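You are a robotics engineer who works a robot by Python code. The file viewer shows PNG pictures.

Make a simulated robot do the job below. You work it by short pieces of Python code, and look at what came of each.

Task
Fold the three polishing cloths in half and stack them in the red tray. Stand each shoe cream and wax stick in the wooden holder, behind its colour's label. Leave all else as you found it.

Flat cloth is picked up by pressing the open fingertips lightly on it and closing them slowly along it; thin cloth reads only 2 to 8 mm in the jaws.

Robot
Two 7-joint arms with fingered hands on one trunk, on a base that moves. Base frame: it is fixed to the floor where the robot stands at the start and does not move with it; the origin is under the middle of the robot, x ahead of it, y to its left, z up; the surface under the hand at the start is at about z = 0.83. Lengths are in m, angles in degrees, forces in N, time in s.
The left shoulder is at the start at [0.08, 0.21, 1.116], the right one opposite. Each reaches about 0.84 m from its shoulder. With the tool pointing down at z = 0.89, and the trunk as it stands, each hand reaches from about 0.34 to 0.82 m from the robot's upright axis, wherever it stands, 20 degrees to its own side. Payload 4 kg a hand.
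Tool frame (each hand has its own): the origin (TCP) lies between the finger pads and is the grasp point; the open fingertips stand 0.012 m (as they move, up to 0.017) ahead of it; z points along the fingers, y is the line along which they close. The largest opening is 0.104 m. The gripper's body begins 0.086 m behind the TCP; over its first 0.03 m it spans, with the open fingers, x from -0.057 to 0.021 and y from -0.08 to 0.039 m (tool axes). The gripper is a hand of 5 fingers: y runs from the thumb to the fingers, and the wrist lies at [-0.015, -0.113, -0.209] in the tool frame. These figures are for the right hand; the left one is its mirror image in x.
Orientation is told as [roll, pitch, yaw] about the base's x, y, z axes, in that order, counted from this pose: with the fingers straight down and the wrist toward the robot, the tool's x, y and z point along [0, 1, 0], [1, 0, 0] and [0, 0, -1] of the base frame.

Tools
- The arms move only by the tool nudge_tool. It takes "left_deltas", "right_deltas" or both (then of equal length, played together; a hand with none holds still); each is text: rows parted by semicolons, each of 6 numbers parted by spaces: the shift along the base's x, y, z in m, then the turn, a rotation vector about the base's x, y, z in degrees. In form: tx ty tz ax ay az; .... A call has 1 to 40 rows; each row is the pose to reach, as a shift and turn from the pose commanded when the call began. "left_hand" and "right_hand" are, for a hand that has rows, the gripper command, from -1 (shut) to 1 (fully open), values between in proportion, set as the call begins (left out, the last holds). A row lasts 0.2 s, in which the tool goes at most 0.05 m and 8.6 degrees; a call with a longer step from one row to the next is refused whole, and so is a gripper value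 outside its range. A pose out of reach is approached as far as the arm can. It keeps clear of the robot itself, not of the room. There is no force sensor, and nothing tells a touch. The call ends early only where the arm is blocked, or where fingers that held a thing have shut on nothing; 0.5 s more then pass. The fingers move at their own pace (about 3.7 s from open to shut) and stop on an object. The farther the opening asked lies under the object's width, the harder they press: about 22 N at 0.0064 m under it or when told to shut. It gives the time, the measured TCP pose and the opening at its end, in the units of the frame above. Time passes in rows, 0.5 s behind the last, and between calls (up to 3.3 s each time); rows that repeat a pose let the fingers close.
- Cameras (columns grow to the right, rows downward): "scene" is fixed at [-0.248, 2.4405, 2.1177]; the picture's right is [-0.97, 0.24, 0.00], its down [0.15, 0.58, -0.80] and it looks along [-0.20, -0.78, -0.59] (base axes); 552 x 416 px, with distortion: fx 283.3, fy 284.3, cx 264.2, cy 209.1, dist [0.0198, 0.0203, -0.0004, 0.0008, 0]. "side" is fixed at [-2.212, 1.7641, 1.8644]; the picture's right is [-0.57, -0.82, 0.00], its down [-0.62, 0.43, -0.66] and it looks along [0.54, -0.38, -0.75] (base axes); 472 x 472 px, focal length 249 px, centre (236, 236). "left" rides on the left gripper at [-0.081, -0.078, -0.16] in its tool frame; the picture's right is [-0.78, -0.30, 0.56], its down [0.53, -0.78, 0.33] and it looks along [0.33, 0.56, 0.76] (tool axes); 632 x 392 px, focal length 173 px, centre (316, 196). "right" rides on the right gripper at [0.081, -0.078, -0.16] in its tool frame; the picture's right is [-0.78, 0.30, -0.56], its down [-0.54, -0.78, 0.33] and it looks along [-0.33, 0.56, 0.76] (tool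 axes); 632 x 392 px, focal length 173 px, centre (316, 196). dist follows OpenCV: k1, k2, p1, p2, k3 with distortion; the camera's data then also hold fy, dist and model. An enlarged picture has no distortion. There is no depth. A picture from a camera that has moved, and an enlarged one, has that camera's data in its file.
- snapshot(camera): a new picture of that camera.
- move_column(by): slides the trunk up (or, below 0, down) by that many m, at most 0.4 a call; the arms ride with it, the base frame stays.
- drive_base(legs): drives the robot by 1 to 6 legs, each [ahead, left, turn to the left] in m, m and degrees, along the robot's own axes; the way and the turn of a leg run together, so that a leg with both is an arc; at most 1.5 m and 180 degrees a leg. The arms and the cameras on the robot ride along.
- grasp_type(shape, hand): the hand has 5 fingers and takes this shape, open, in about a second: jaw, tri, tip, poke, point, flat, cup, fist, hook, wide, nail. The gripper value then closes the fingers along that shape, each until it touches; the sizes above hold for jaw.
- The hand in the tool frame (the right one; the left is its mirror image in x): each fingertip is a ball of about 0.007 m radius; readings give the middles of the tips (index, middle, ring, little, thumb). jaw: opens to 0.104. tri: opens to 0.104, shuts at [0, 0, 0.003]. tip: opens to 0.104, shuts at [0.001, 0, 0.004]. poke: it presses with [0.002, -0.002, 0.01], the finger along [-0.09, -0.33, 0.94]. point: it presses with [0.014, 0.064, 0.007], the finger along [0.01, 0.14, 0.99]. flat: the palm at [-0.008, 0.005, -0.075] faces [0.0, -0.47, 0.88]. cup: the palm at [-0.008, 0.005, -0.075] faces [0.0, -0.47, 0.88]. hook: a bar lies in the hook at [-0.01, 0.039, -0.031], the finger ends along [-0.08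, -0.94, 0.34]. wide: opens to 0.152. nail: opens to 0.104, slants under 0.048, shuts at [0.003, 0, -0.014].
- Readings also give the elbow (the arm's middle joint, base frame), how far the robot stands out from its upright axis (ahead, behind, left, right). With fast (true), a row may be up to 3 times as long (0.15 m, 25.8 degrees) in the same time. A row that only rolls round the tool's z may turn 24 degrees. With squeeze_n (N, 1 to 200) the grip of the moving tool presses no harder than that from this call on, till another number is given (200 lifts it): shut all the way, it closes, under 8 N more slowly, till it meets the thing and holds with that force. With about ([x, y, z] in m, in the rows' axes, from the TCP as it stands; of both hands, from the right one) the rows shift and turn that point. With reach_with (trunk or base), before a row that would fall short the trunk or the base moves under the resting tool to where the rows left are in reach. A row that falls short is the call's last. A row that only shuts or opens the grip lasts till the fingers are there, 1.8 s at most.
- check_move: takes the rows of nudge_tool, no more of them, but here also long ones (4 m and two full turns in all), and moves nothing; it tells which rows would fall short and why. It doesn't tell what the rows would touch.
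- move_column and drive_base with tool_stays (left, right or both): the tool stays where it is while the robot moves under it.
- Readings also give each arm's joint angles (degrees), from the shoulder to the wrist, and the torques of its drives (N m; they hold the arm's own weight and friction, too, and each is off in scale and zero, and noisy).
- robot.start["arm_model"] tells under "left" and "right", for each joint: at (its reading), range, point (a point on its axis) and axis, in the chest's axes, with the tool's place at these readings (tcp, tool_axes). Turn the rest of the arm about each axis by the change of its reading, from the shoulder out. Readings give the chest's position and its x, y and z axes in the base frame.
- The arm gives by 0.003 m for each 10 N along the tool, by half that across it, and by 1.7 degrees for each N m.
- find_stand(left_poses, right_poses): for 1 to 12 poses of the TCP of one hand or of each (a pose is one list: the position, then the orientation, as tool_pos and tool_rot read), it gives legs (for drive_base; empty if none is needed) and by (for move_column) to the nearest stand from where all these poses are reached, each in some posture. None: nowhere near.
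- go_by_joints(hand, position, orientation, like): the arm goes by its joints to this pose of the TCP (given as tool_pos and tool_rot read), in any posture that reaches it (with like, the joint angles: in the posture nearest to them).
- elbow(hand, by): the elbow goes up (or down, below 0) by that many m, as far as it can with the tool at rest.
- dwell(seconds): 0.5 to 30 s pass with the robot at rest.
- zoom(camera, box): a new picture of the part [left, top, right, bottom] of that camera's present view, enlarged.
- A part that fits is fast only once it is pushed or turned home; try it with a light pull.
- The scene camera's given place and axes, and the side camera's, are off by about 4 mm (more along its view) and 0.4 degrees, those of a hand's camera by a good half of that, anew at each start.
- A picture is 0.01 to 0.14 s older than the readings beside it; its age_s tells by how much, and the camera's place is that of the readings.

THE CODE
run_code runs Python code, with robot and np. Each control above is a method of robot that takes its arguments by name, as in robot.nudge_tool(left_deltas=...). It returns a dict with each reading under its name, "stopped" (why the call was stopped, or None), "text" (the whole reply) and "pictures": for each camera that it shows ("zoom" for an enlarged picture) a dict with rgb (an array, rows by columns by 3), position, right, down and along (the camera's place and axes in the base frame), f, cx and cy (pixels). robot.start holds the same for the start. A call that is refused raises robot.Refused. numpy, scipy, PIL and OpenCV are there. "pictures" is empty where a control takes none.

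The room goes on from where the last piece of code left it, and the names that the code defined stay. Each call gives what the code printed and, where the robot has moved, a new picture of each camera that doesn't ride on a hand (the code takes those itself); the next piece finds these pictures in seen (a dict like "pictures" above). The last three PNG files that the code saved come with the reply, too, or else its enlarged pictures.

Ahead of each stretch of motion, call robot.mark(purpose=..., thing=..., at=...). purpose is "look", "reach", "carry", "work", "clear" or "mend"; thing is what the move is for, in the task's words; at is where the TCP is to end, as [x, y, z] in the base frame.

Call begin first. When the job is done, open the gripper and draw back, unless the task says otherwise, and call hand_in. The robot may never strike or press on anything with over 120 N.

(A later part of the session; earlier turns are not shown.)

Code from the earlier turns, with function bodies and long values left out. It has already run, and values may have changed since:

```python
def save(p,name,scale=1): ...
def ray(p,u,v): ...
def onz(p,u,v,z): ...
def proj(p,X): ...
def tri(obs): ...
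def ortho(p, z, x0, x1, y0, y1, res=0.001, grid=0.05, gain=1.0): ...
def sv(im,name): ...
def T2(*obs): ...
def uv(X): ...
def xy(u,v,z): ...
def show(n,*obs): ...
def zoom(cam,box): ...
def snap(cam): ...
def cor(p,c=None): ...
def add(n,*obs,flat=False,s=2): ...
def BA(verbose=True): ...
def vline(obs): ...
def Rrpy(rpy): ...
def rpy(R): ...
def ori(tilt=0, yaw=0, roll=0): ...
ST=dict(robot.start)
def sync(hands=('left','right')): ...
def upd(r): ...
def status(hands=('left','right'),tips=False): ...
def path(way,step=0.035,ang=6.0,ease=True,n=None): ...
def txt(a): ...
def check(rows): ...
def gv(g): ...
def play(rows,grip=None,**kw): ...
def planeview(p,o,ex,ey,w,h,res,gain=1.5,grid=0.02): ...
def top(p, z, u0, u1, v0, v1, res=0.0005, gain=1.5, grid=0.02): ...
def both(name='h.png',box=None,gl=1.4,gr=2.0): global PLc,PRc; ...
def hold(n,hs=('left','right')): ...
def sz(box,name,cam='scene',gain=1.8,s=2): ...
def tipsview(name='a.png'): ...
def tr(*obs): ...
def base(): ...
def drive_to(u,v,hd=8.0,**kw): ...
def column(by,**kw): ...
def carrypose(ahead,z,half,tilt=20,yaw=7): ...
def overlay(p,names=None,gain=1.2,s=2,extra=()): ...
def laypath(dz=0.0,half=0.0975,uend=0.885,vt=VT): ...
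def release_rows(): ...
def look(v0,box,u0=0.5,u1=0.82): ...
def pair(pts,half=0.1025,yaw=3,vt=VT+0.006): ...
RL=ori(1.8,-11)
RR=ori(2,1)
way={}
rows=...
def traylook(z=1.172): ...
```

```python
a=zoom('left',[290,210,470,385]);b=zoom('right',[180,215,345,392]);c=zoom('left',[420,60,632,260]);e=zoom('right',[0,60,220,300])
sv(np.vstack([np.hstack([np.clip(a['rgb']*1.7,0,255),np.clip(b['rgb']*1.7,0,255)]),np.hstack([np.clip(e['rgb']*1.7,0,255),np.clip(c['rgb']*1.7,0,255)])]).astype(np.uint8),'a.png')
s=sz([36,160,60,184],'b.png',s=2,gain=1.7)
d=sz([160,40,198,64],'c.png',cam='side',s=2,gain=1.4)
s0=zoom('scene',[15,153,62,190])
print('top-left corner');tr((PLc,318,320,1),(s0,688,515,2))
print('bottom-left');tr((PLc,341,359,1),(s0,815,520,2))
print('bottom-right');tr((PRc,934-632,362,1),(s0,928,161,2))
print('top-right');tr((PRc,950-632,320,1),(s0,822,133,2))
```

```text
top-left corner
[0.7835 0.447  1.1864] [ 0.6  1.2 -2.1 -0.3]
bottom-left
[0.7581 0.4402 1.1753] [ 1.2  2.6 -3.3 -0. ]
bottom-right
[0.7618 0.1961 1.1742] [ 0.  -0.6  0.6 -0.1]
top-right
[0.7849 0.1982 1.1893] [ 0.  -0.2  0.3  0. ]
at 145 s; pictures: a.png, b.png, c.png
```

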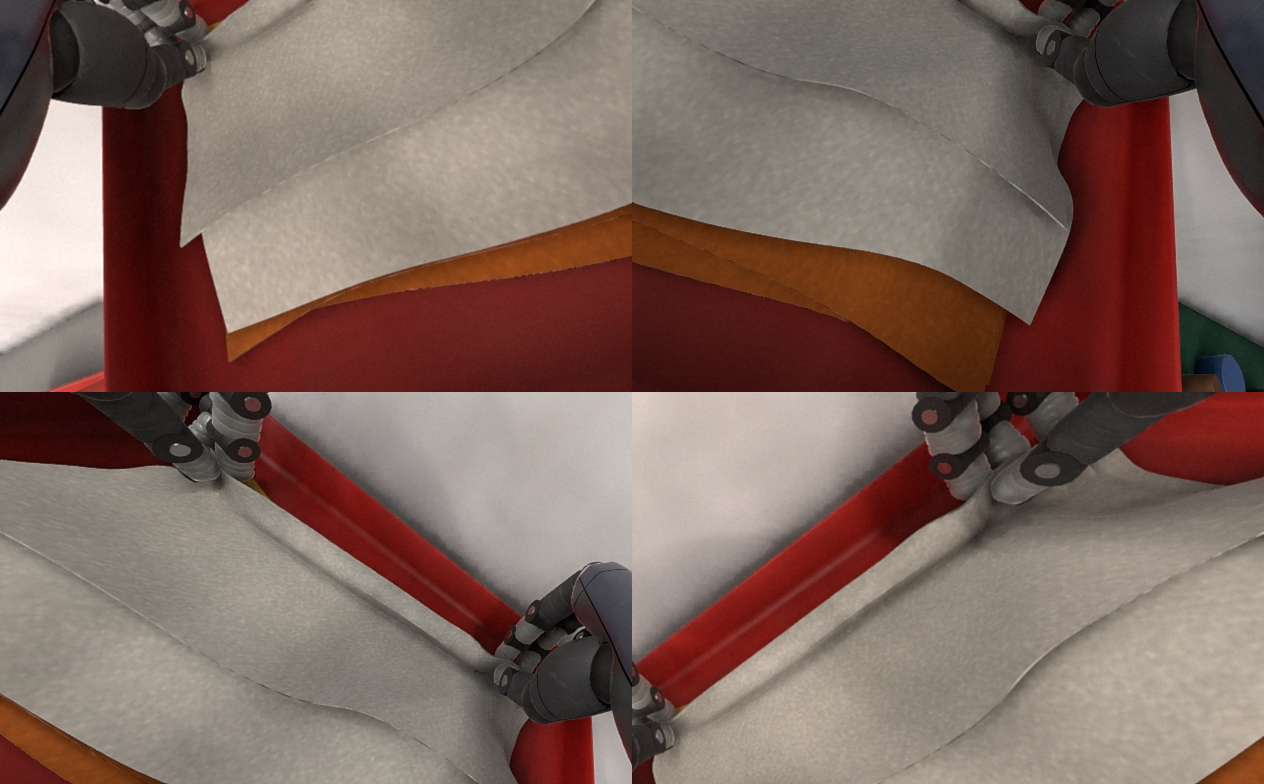

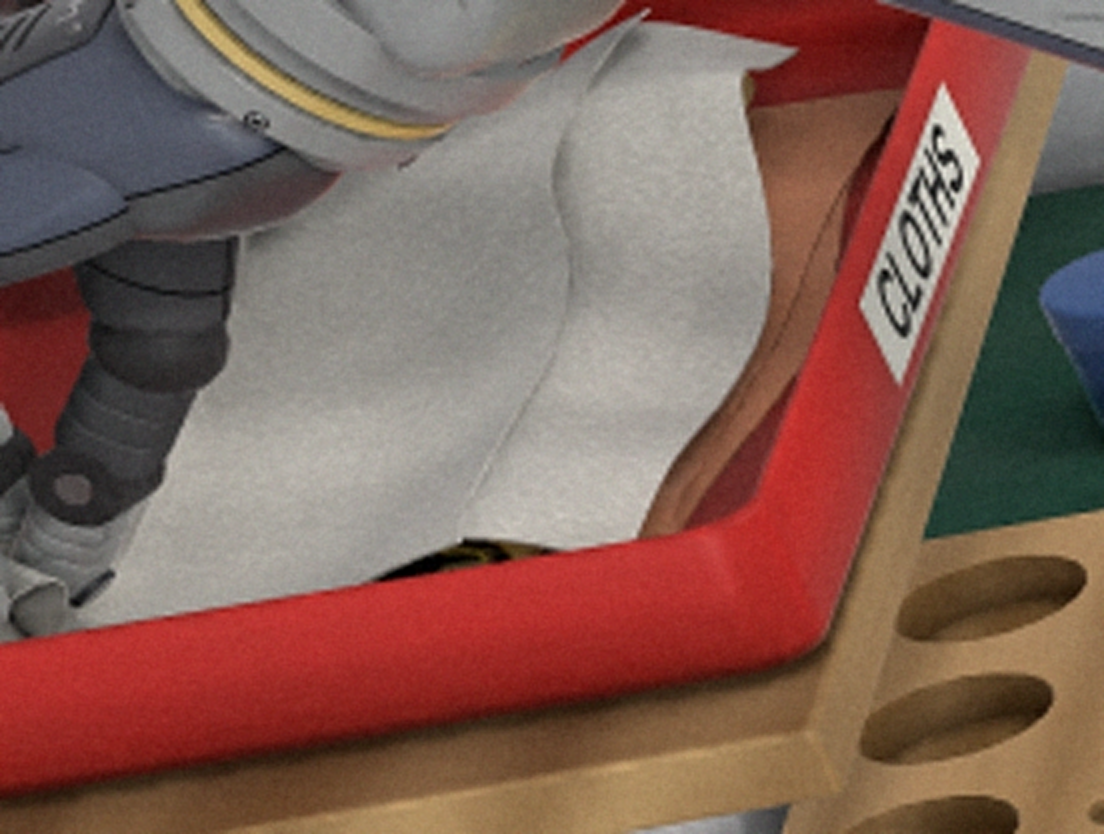

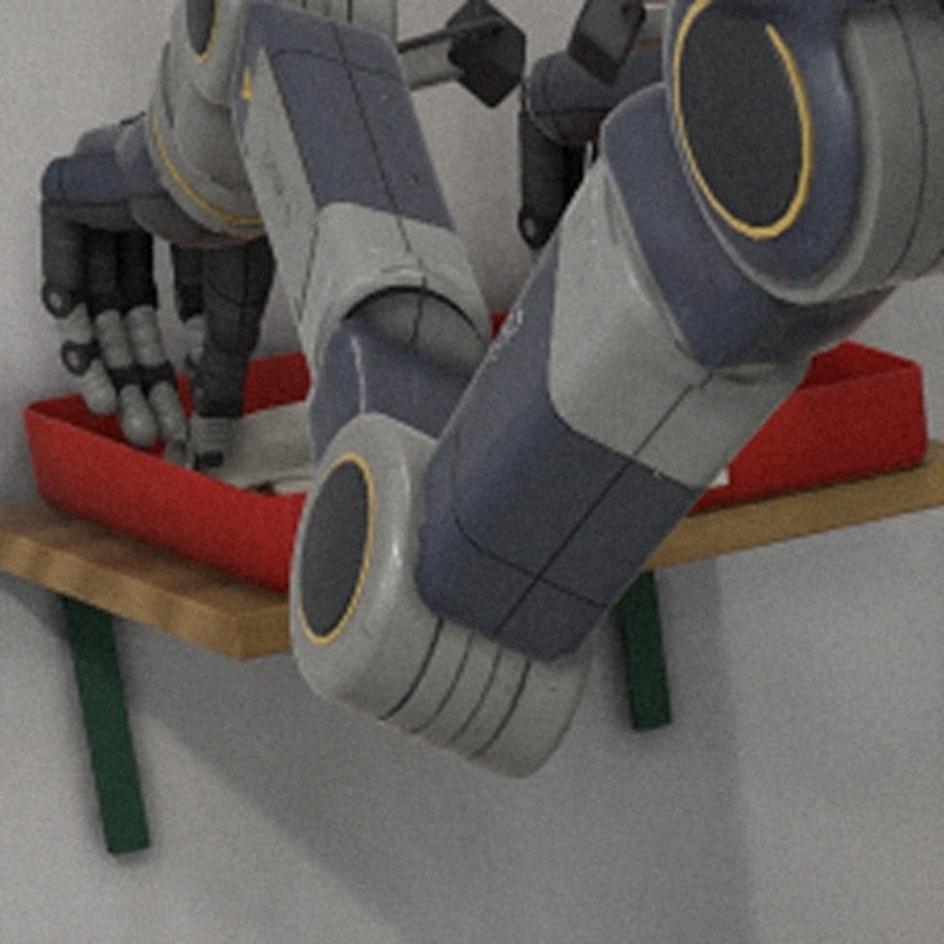

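```python
robot.mark(purpose='work',thing='white polishing cloth: even up its edges',at=list(map(float,xy(0.845,0.42,1.193))))
rows=path(pair([(0.845,1.194,14)],half=0.099,yaw=6,vt=0.321),step=0.005,ang=3)
play(rows);status(tips=False)
if ST['stopped']: sync()
s=traylook(1.18)
```

```text
t 146.6 stopped None base [0.0725, 0.3394, 8.1] uv [0.119 0.326] chest z 1.4014 out [0.76, 0.27, 0.32, 0.28]
  left uvz [0.8453 0.422  1.1932] cmd [0.845 0.42  1.194] rot [-0.2, -14.1, 1.9] gap 0.0 elbow [0.4444 0.5747 1.231 ] q [6.6, 58.6, -32.2, 63.5, 14.2, -65.6, 18.8]
  right uvz [0.8445 0.2232 1.1936] cmd [0.845 0.222 1.194] rot [0.1, -14.2, 14.1] gap 0.0027 elbow [0.4319 0.1413 1.209 ] q [-6.6, 54.0, -4.0, 64.8, -0.3, -67.4, 4.6]
at 147 s; pictures: scene, side, a.png, c.png, b.png
```

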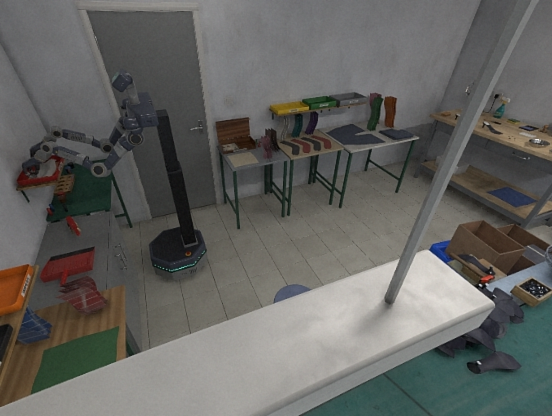

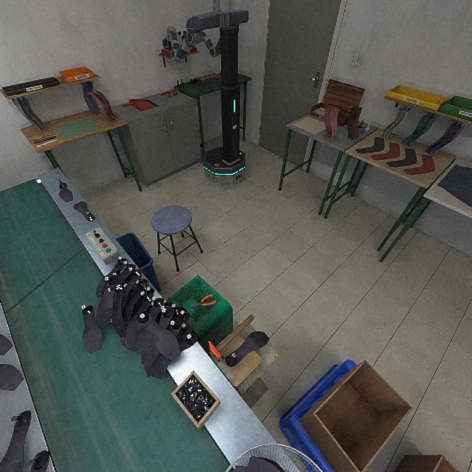

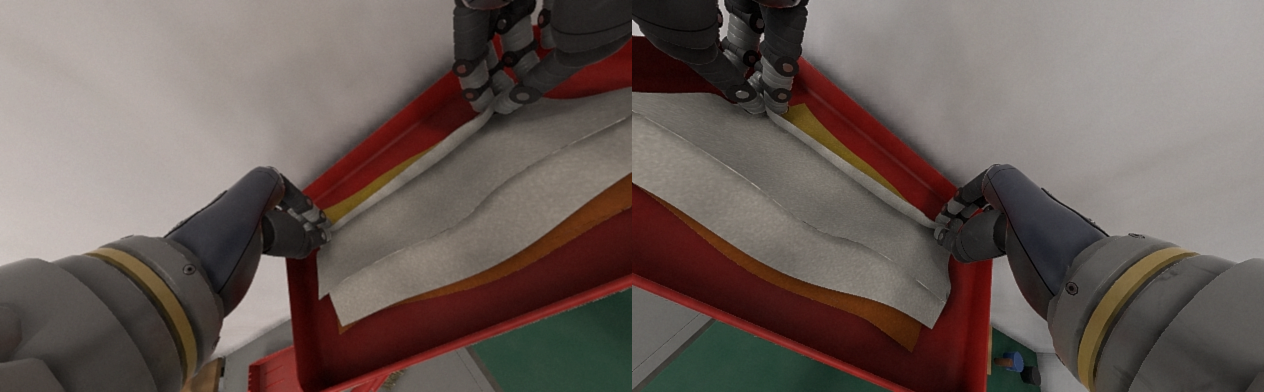

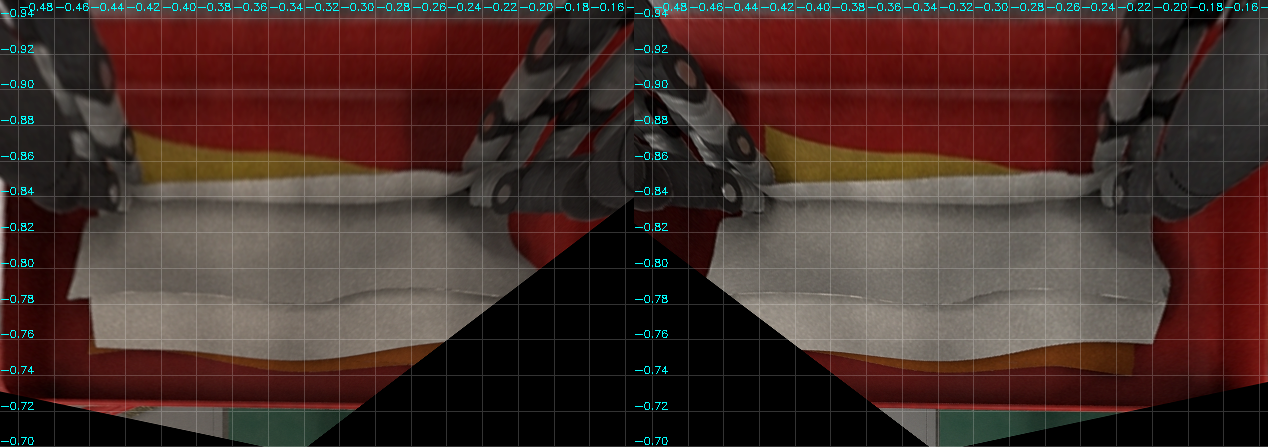

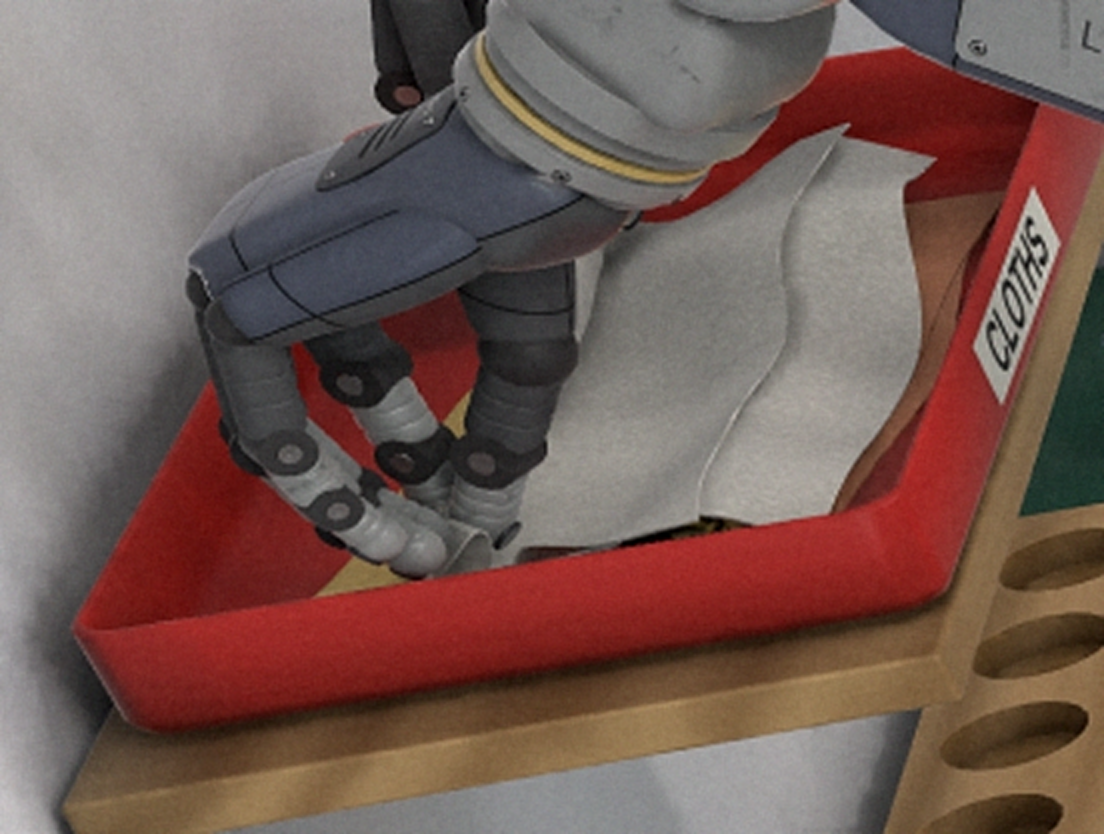

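```python
robot.mark(purpose='mend',thing='white polishing cloth: lift it to even its halves and check the yellow fold',at=list(map(float,xy(0.70,0.42,1.325))))
rows=path(pair([(0.825,1.23,15),(0.77,1.30,17),(0.70,1.325,17)],half=0.099,yaw=6,vt=0.321),step=0.016,ang=3)
play(rows);status(tips=False)
if ST['stopped']: sync()
both('a.png',gl=1.2,gr=1.4)
a=zoom('left',[290,110,490,270]);b=zoom('right',[142,110,342,270])
sv(np.hstack([np.clip(a['rgb']*1.5,0,255),np.clip(b['rgb']*1.6,0,255)]).astype(np.uint8),'c.png')
s=sz([22,145,75,190],'b.png',s=2,gain=1.5)
```

```text
t 150.1 stopped None base [0.0725, 0.3394, 8.1] uv [0.119 0.326] chest z 1.4018 out [0.62, 0.27, 0.33, 0.28]
  left uvz [0.7001 0.4223 1.3247] cmd [0.7   0.42  1.325] rot [-0.2, -16.9, 1.9] gap 0.0 elbow [0.4471 0.5946 1.24  ] q [10.9, 60.6, -31.5, 101.1, 16.2, -99.9, 25.3]
  right uvz [0.6991 0.2234 1.3243] cmd [0.7   0.222 1.325] rot [0.1, -16.8, 14.1] gap 0.0027 elbow [0.432  0.1493 1.211 ] q [-8.6, 54.4, -5.1, 102.0, -2.2, -102.6, 6.3]
at 150 s; pictures: scene, side, a.png, c.png, b.png
```

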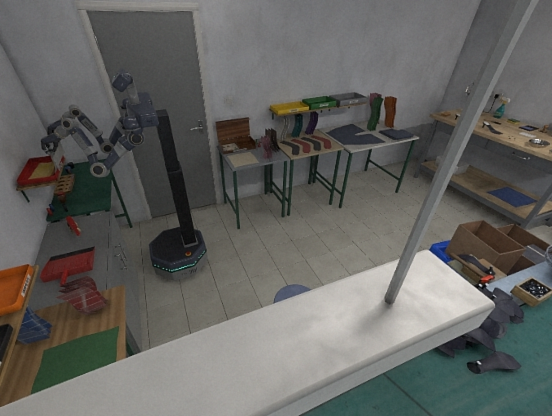

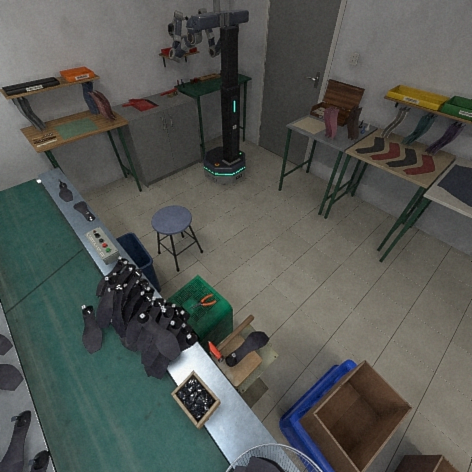

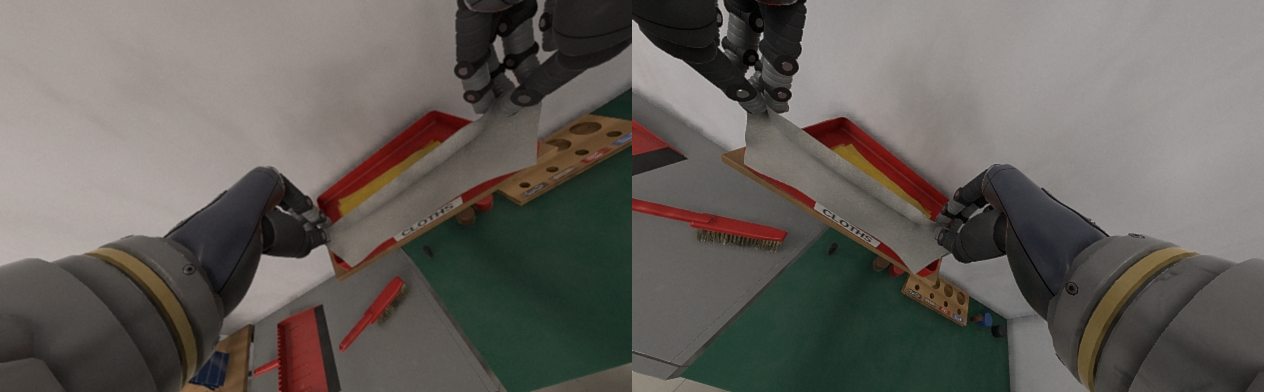

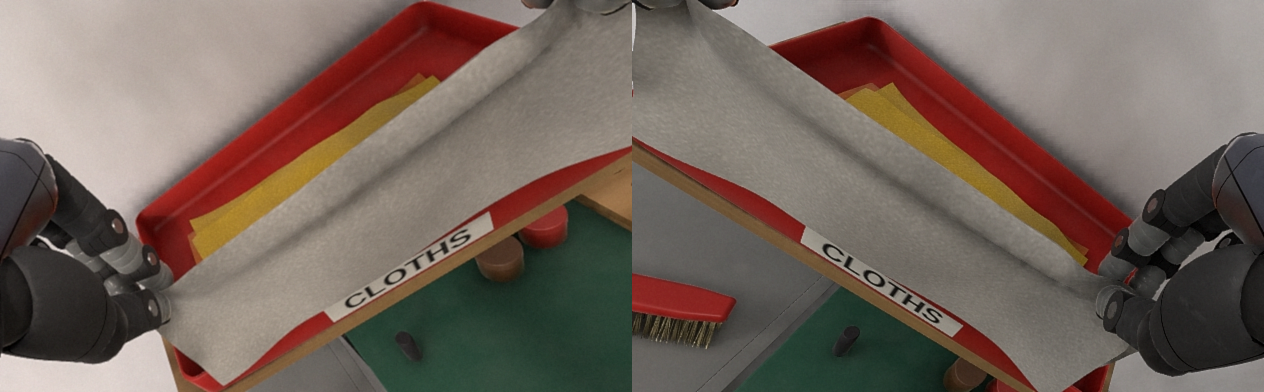

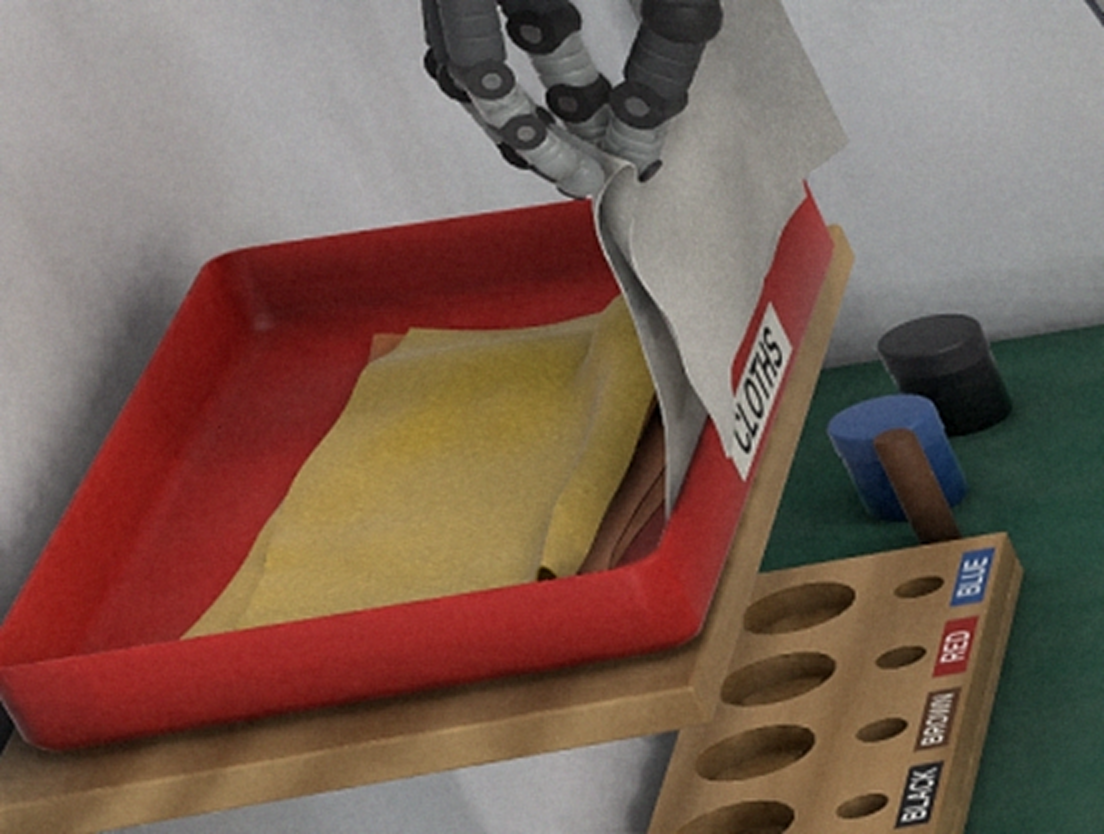

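```python
s=sz([28,158,60,186],'b.png',s=2,gain=1.6)
sv(top(s,1.17,0.70,0.95,0.135,0.49,res=0.0004,gain=1.6),'c.png')
sv(np.hstack([top(PLc,1.17,0.70,0.95,0.135,0.49,res=0.00056,gain=1.3),top(PRc,1.17,0.70,0.95,0.135,0.49,res=0.00056,gain=1.6)]),'a.png')
```

```text
at 150 s; pictures: b.png, c.png, a.png
```

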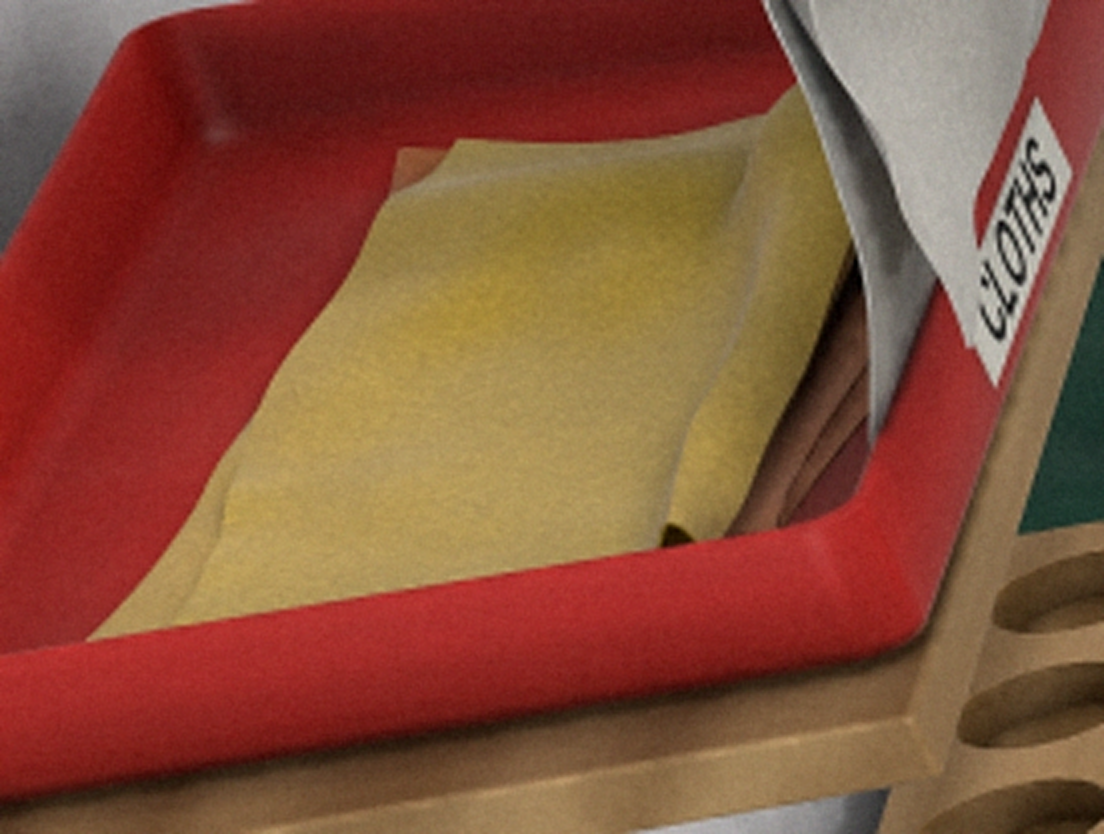

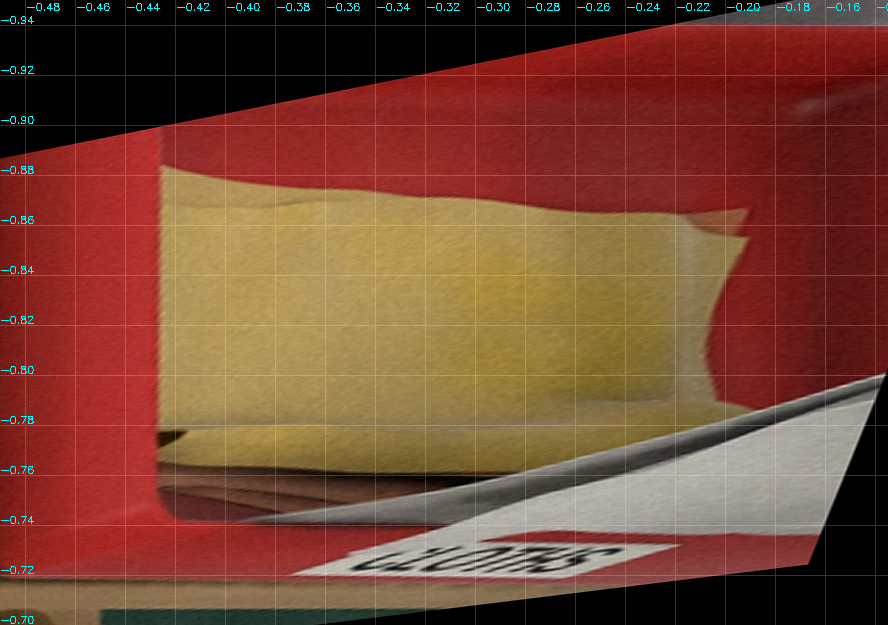

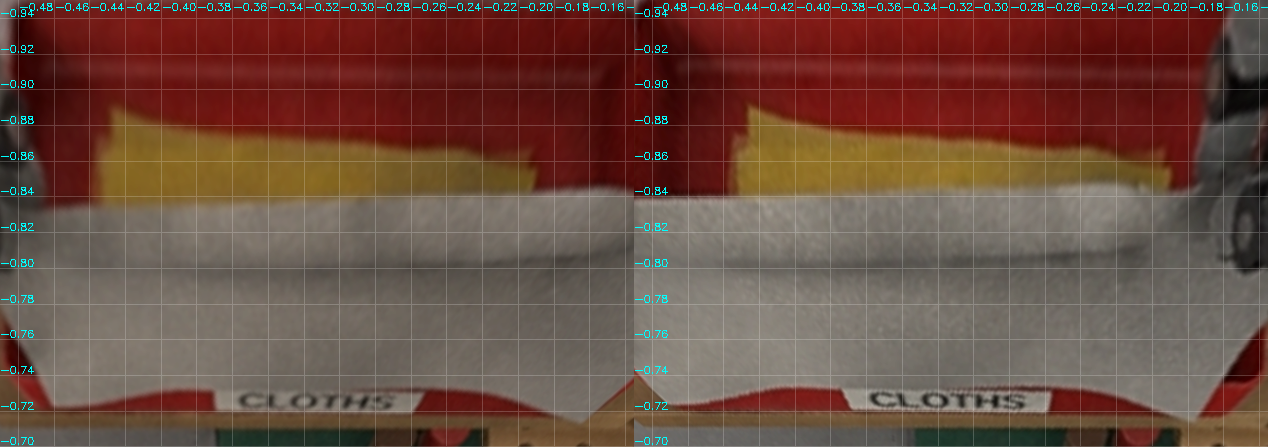

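```python
robot.mark(purpose='carry',thing='folded white polishing cloth onto the stack',at=list(map(float,xy(0.835,0.42,1.195))))
rows=path(pair([(0.735,1.308,15),(0.768,1.288,11),(0.788,1.262,6)],half=0.099,yaw=6,vt=0.321),step=0.011,ang=3)
play(rows);status(tips=False)
if ST['stopped']: sync()
both('a.png',gl=1.2,gr=1.4)
sv(np.hstack([top(PLc,1.18,0.70,0.95,0.135,0.49,res=0.00056,gain=1.3),top(PRc,1.18,0.70,0.95,0.135,0.49,res=0.00056,gain=1.6)]),'c.png')
s=sz([22,145,75,190],'b.png',s=2,gain=1.5)
```

```text
t 153.2 stopped None base [0.0725, 0.3394, 8.1] uv [0.119 0.326] chest z 1.4018 out [0.71, 0.27, 0.32, 0.28]
  left uvz [0.7878 0.4219 1.2616] cmd [0.788 0.42  1.262] rot [-0.2, -6.1, 1.7] gap 0.0 elbow [0.4628 0.5772 1.26  ] q [6.7, 65.2, -30.1, 72.4, 19.2, -87.8, 19.1]
  right uvz [0.7877 0.2235 1.2621] cmd [0.788 0.222 1.262] rot [-0.1, -6.1, 13.9] gap 0.0027 elbow [0.4521 0.1485 1.238 ] q [-7.6, 60.7, -3.7, 73.2, -0.3, -90.7, 4.8]
at 153 s; pictures: scene, side, a.png, c.png, b.png
```

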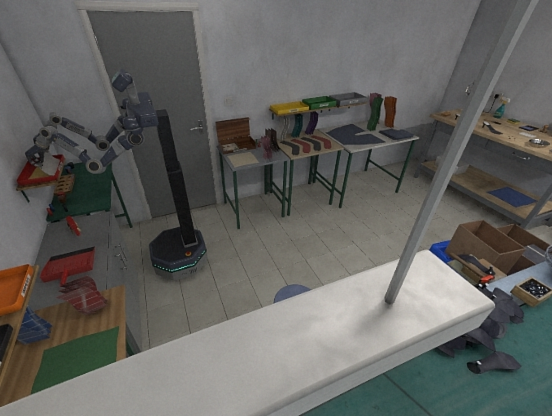

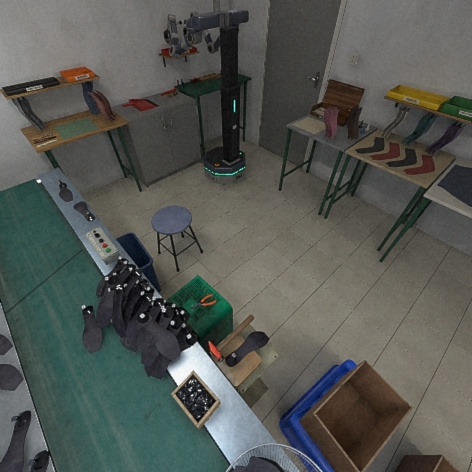

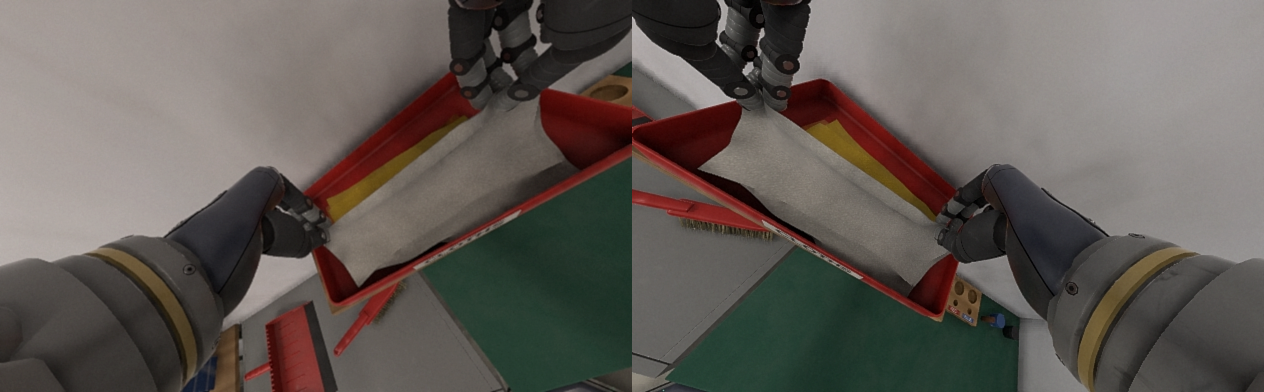

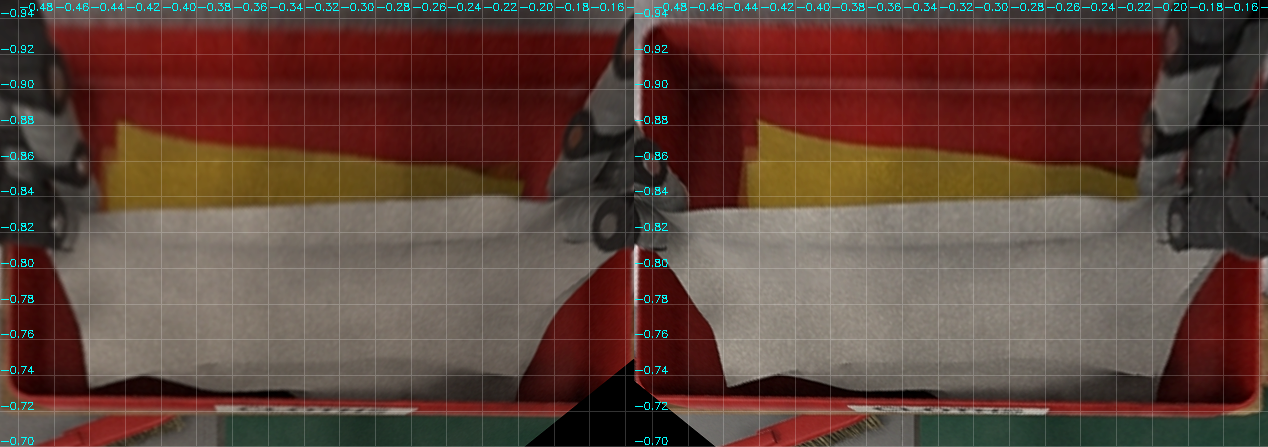

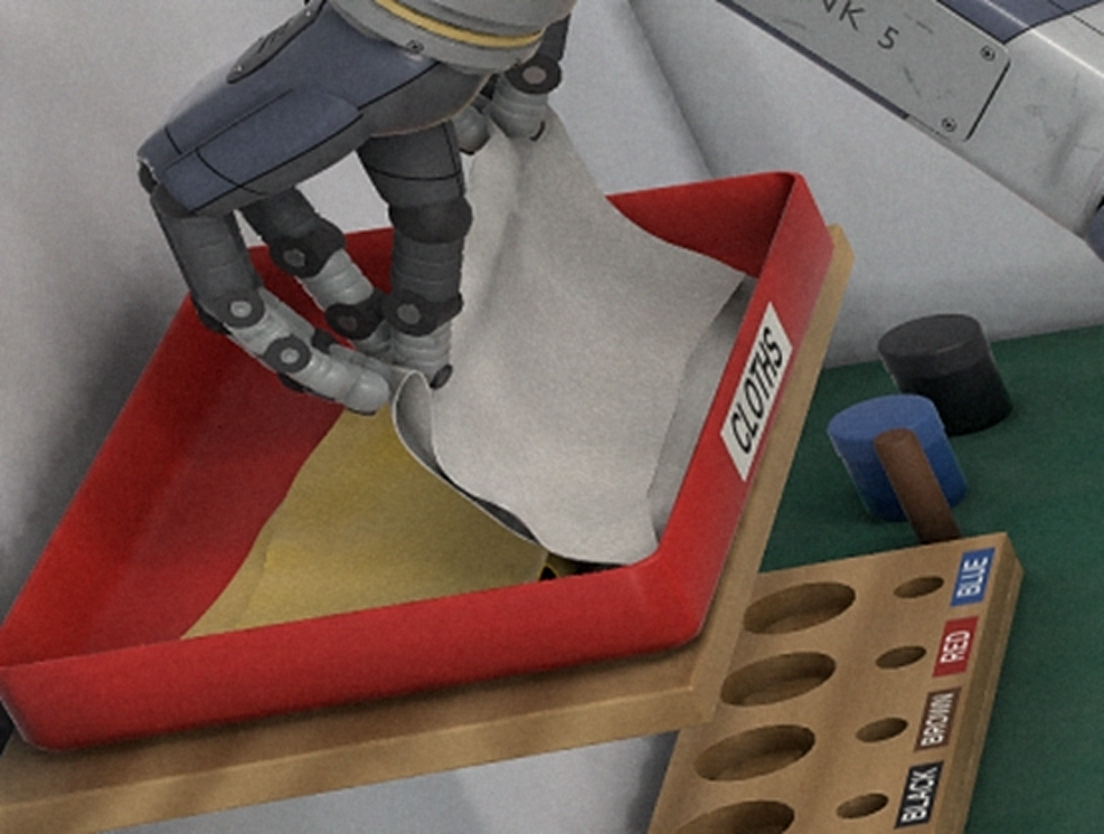

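```python
rows=path(pair([(0.807,1.24,1),(0.829,1.213,-5),(0.841,1.197,-8)],half=0.099,yaw=6,vt=0.321),step=0.009,ang=3)
play(rows);status(tips=True)
if ST['stopped']: sync()
s=traylook(1.18)
```

```text
t 155.8 stopped None base [0.0725, 0.3394, 8.1] uv [0.119 0.326] chest z 1.4018 out [0.78, 0.27, 0.28, 0.28]
  left uvz [0.8418 0.4217 1.1971] cmd [0.841 0.42  1.197] rot [0.0, 7.9, 1.9] gap 0.0 elbow [0.4888 0.5392 1.317 ] q [-1.4, 76.9, -28.3, 34.3, 23.2, -78.5, 11.1]
    tips [[-0.0071, 0.0032, 0.0036], [0.0115, 0.003, 0.0039], [0.0276, -0.0012, 0.0], [0.043, 0.0019, -0.0127], [0.0008, -0.0084, 0.0035]]
    tip low z [1.1861 1.1858 1.1903 1.2024 1.1878] tq [1.09, 16.09, 1.41, 3.92, -0.46, 0.24, -0.01]
  right uvz [0.841  0.2234 1.1967] cmd [0.841 0.222 1.197] rot [-0.1, 7.9, 14.1] gap 0.0027 elbow [0.483  0.1533 1.301 ] q [-7.6, 74.1, -2.8, 35.9, 1.1, -80.8, 3.3]
    tips [[0.0059, 0.0063, 0.0039], [-0.0103, 0.0067, 0.0027], [-0.0272, 0.001, 0.0013], [-0.043, 0.0027, -0.0133], [0.0016, -0.0071, 0.0024]]
    tip low z [1.185  1.1861 1.1883 1.2026 1.1883] tq [0.5, 17.71, -0.12, 4.59, -0.49, 0.79, -0.12]
at 156 s; pictures: scene, side, a.png, c.png, b.png
```

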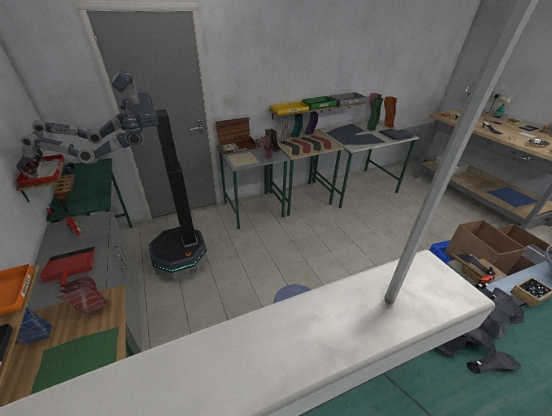

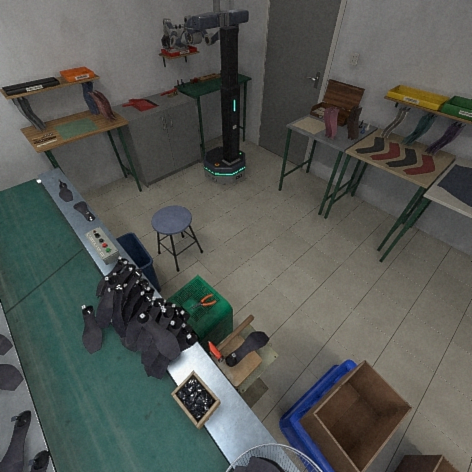

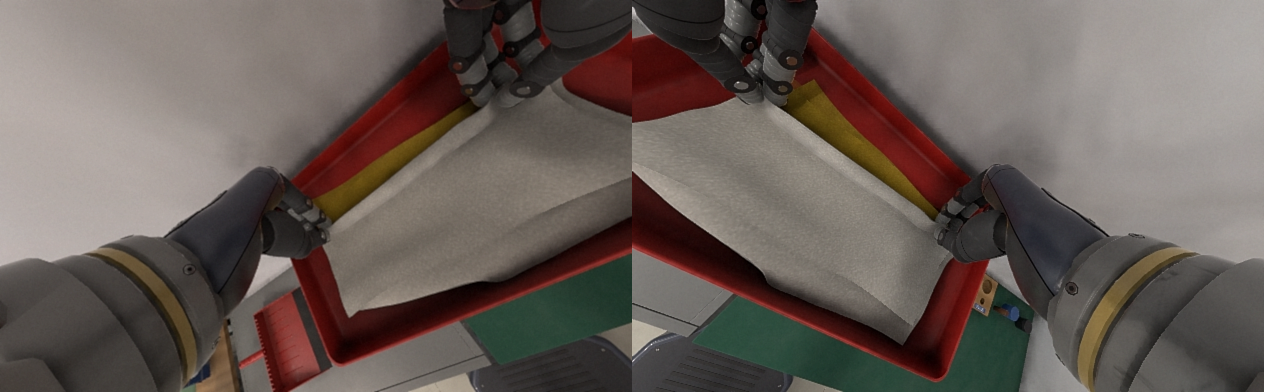

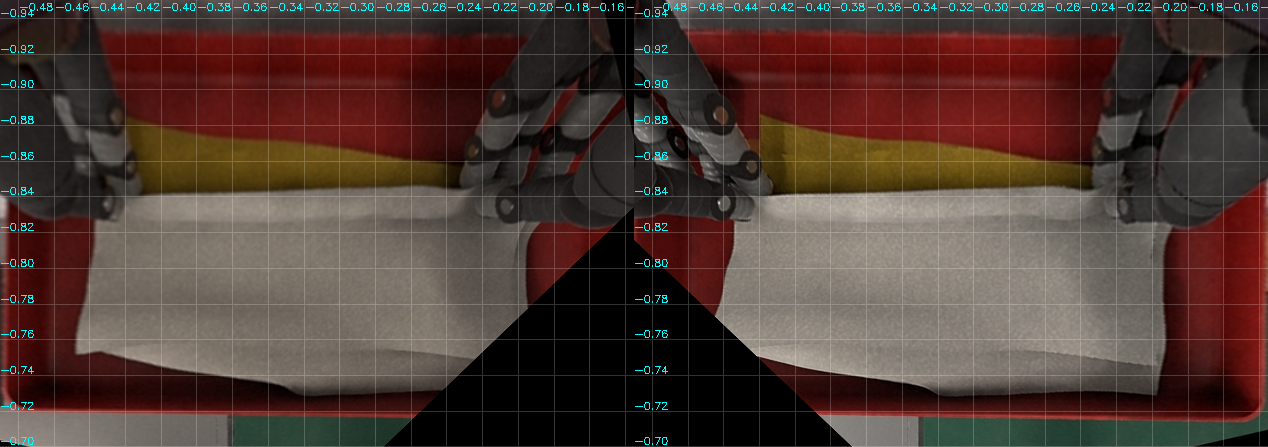

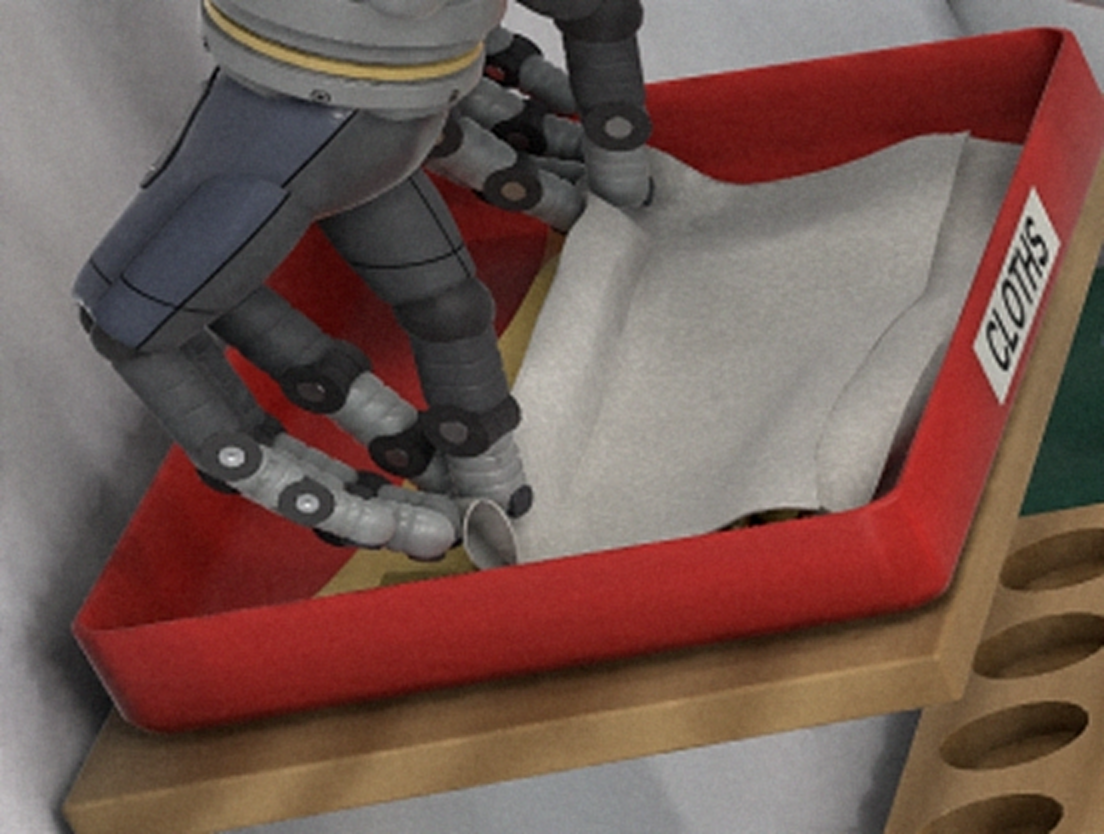

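```python
a=zoom('left',[320,250,510,350]);b=zoom('right',[0,130,200,310])
sv(np.hstack([np.clip(a['rgb']*2.2,0,255),np.clip(b['rgb']*2.2,0,255)]).astype(np.uint8),'a.png')
s=sz([40,166,58,182],'b.png',s=2,gain=1.9)
d=sz([160,40,198,64],'c.png',cam='side',s=2,gain=1.4)
```

```text
at 156 s; pictures: a.png, b.png, c.png
```

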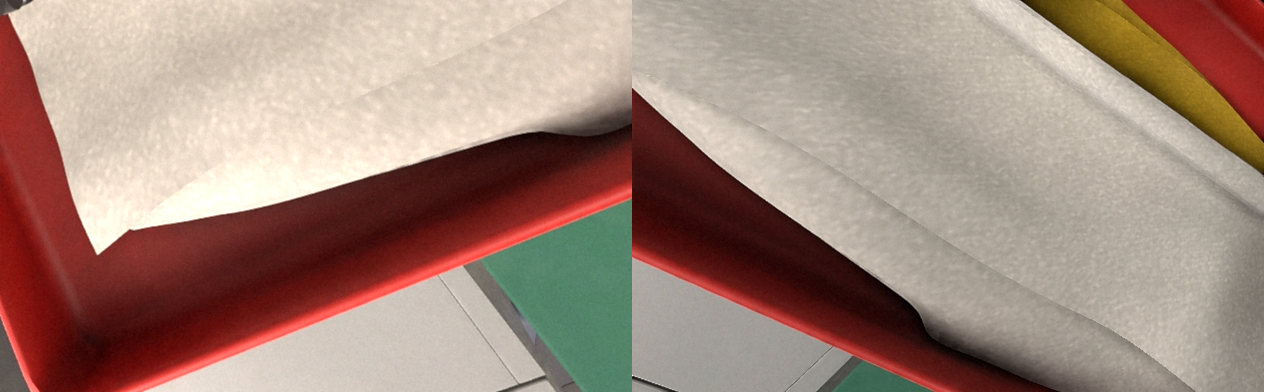

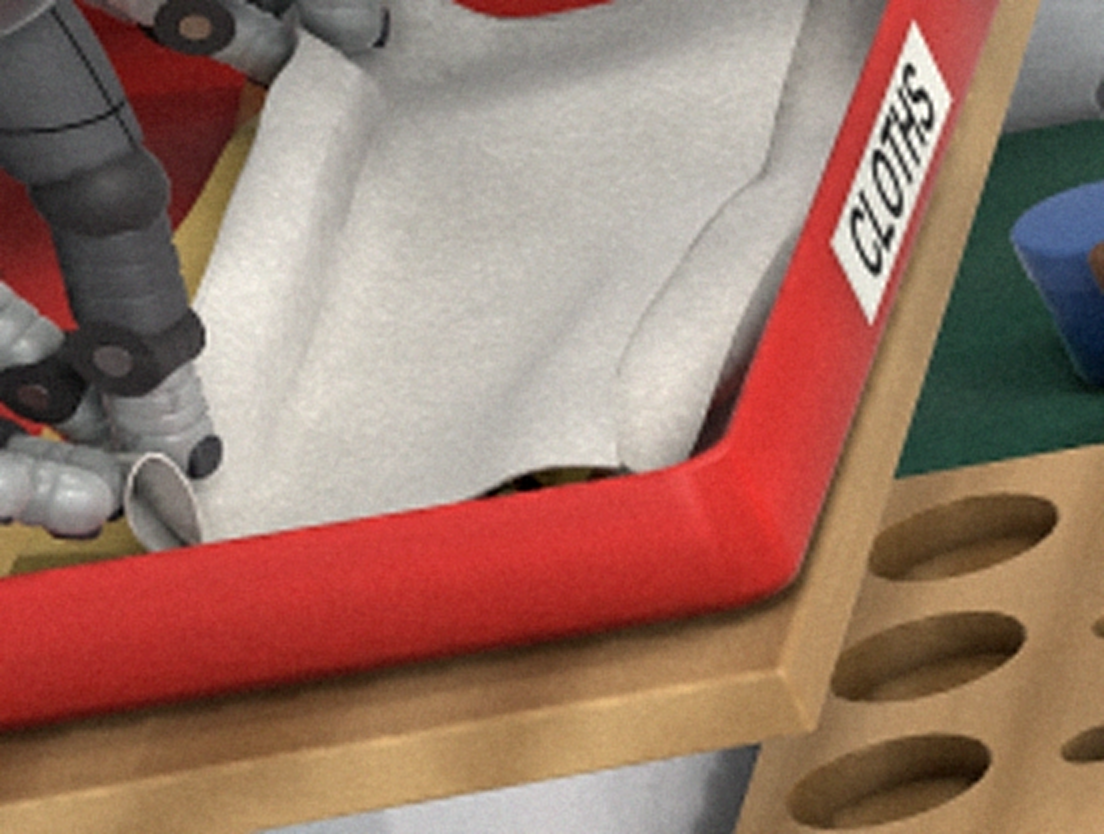

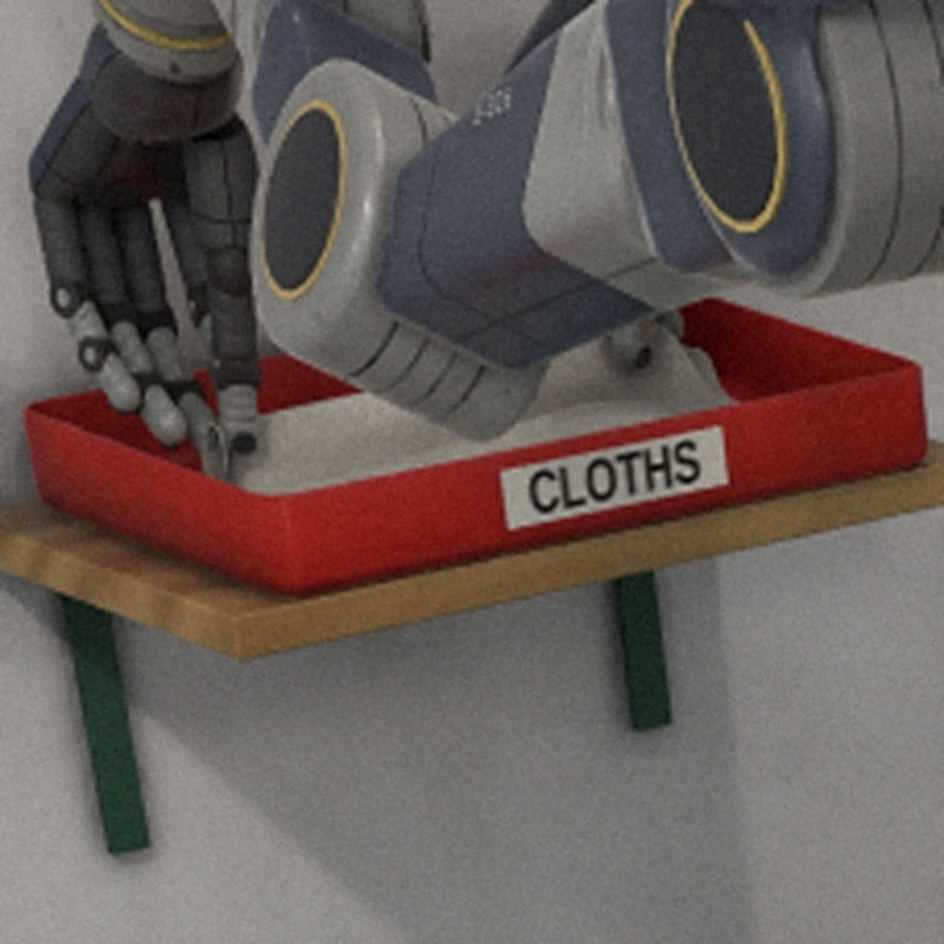

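```python
robot.mark(purpose='work',thing='white polishing cloth: even up its edges',at=list(map(float,xy(0.785,0.42,1.28))))
rows=path(pair([(0.858,1.198,3),(0.871,1.199,12)],half=0.099,yaw=6,vt=0.322),step=0.008,ang=4)
play(rows)
both('x.png');A1=top(PLc,1.18,0.70,0.95,0.135,0.49,res=0.00056,gain=1.3);A2=top(PRc,1.18,0.70,0.95,0.135,0.49,res=0.00056,gain=1.6)
rows=path(pair([(0.838,1.23,12),(0.80,1.268,11),(0.784,1.281,10)],half=0.099,yaw=6,vt=0.322),step=0.012,ang=4)
play(rows);status()
if ST['stopped']: sync()
both('a.png',gl=1.2,gr=1.4)
sv(np.vstack([np.hstack([A1,A2]),np.hstack([top(PLc,1.18,0.70,0.95,0.135,0.49,res=0.00056,gain=1.3),top(PRc,1.18,0.70,0.95,0.135,0.49,res=0.00056,gain=1.6)])]),'c.png')
s=sz([22,145,75,190],'b.png',s=2,gain=1.5)
```

```text
t 160.3 stopped None base [0.0725, 0.3394, 8.1] uv [0.119 0.326] chest z 1.4015 out [0.7, 0.27, 0.32, 0.28]
  left uvz [0.7836 0.423  1.2809] cmd [0.784 0.421 1.281] rot [-0.1, -10.0, 2.1] gap 0.0 elbow [0.4606 0.5826 1.259 ] q [7.7, 64.9, -30.7, 76.9, 18.2, -87.8, 20.4]
  right uvz [0.7831 0.2244 1.2808] cmd [0.784 0.223 1.281] rot [0.2, -10.2, 14.0] gap 0.0027 elbow [0.4491 0.1489 1.234 ] q [-7.8, 59.8, -3.5, 77.8, -0.5, -90.4, 4.9]
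at 161 s; pictures: scene, side, a.png, c.png, b.png
```

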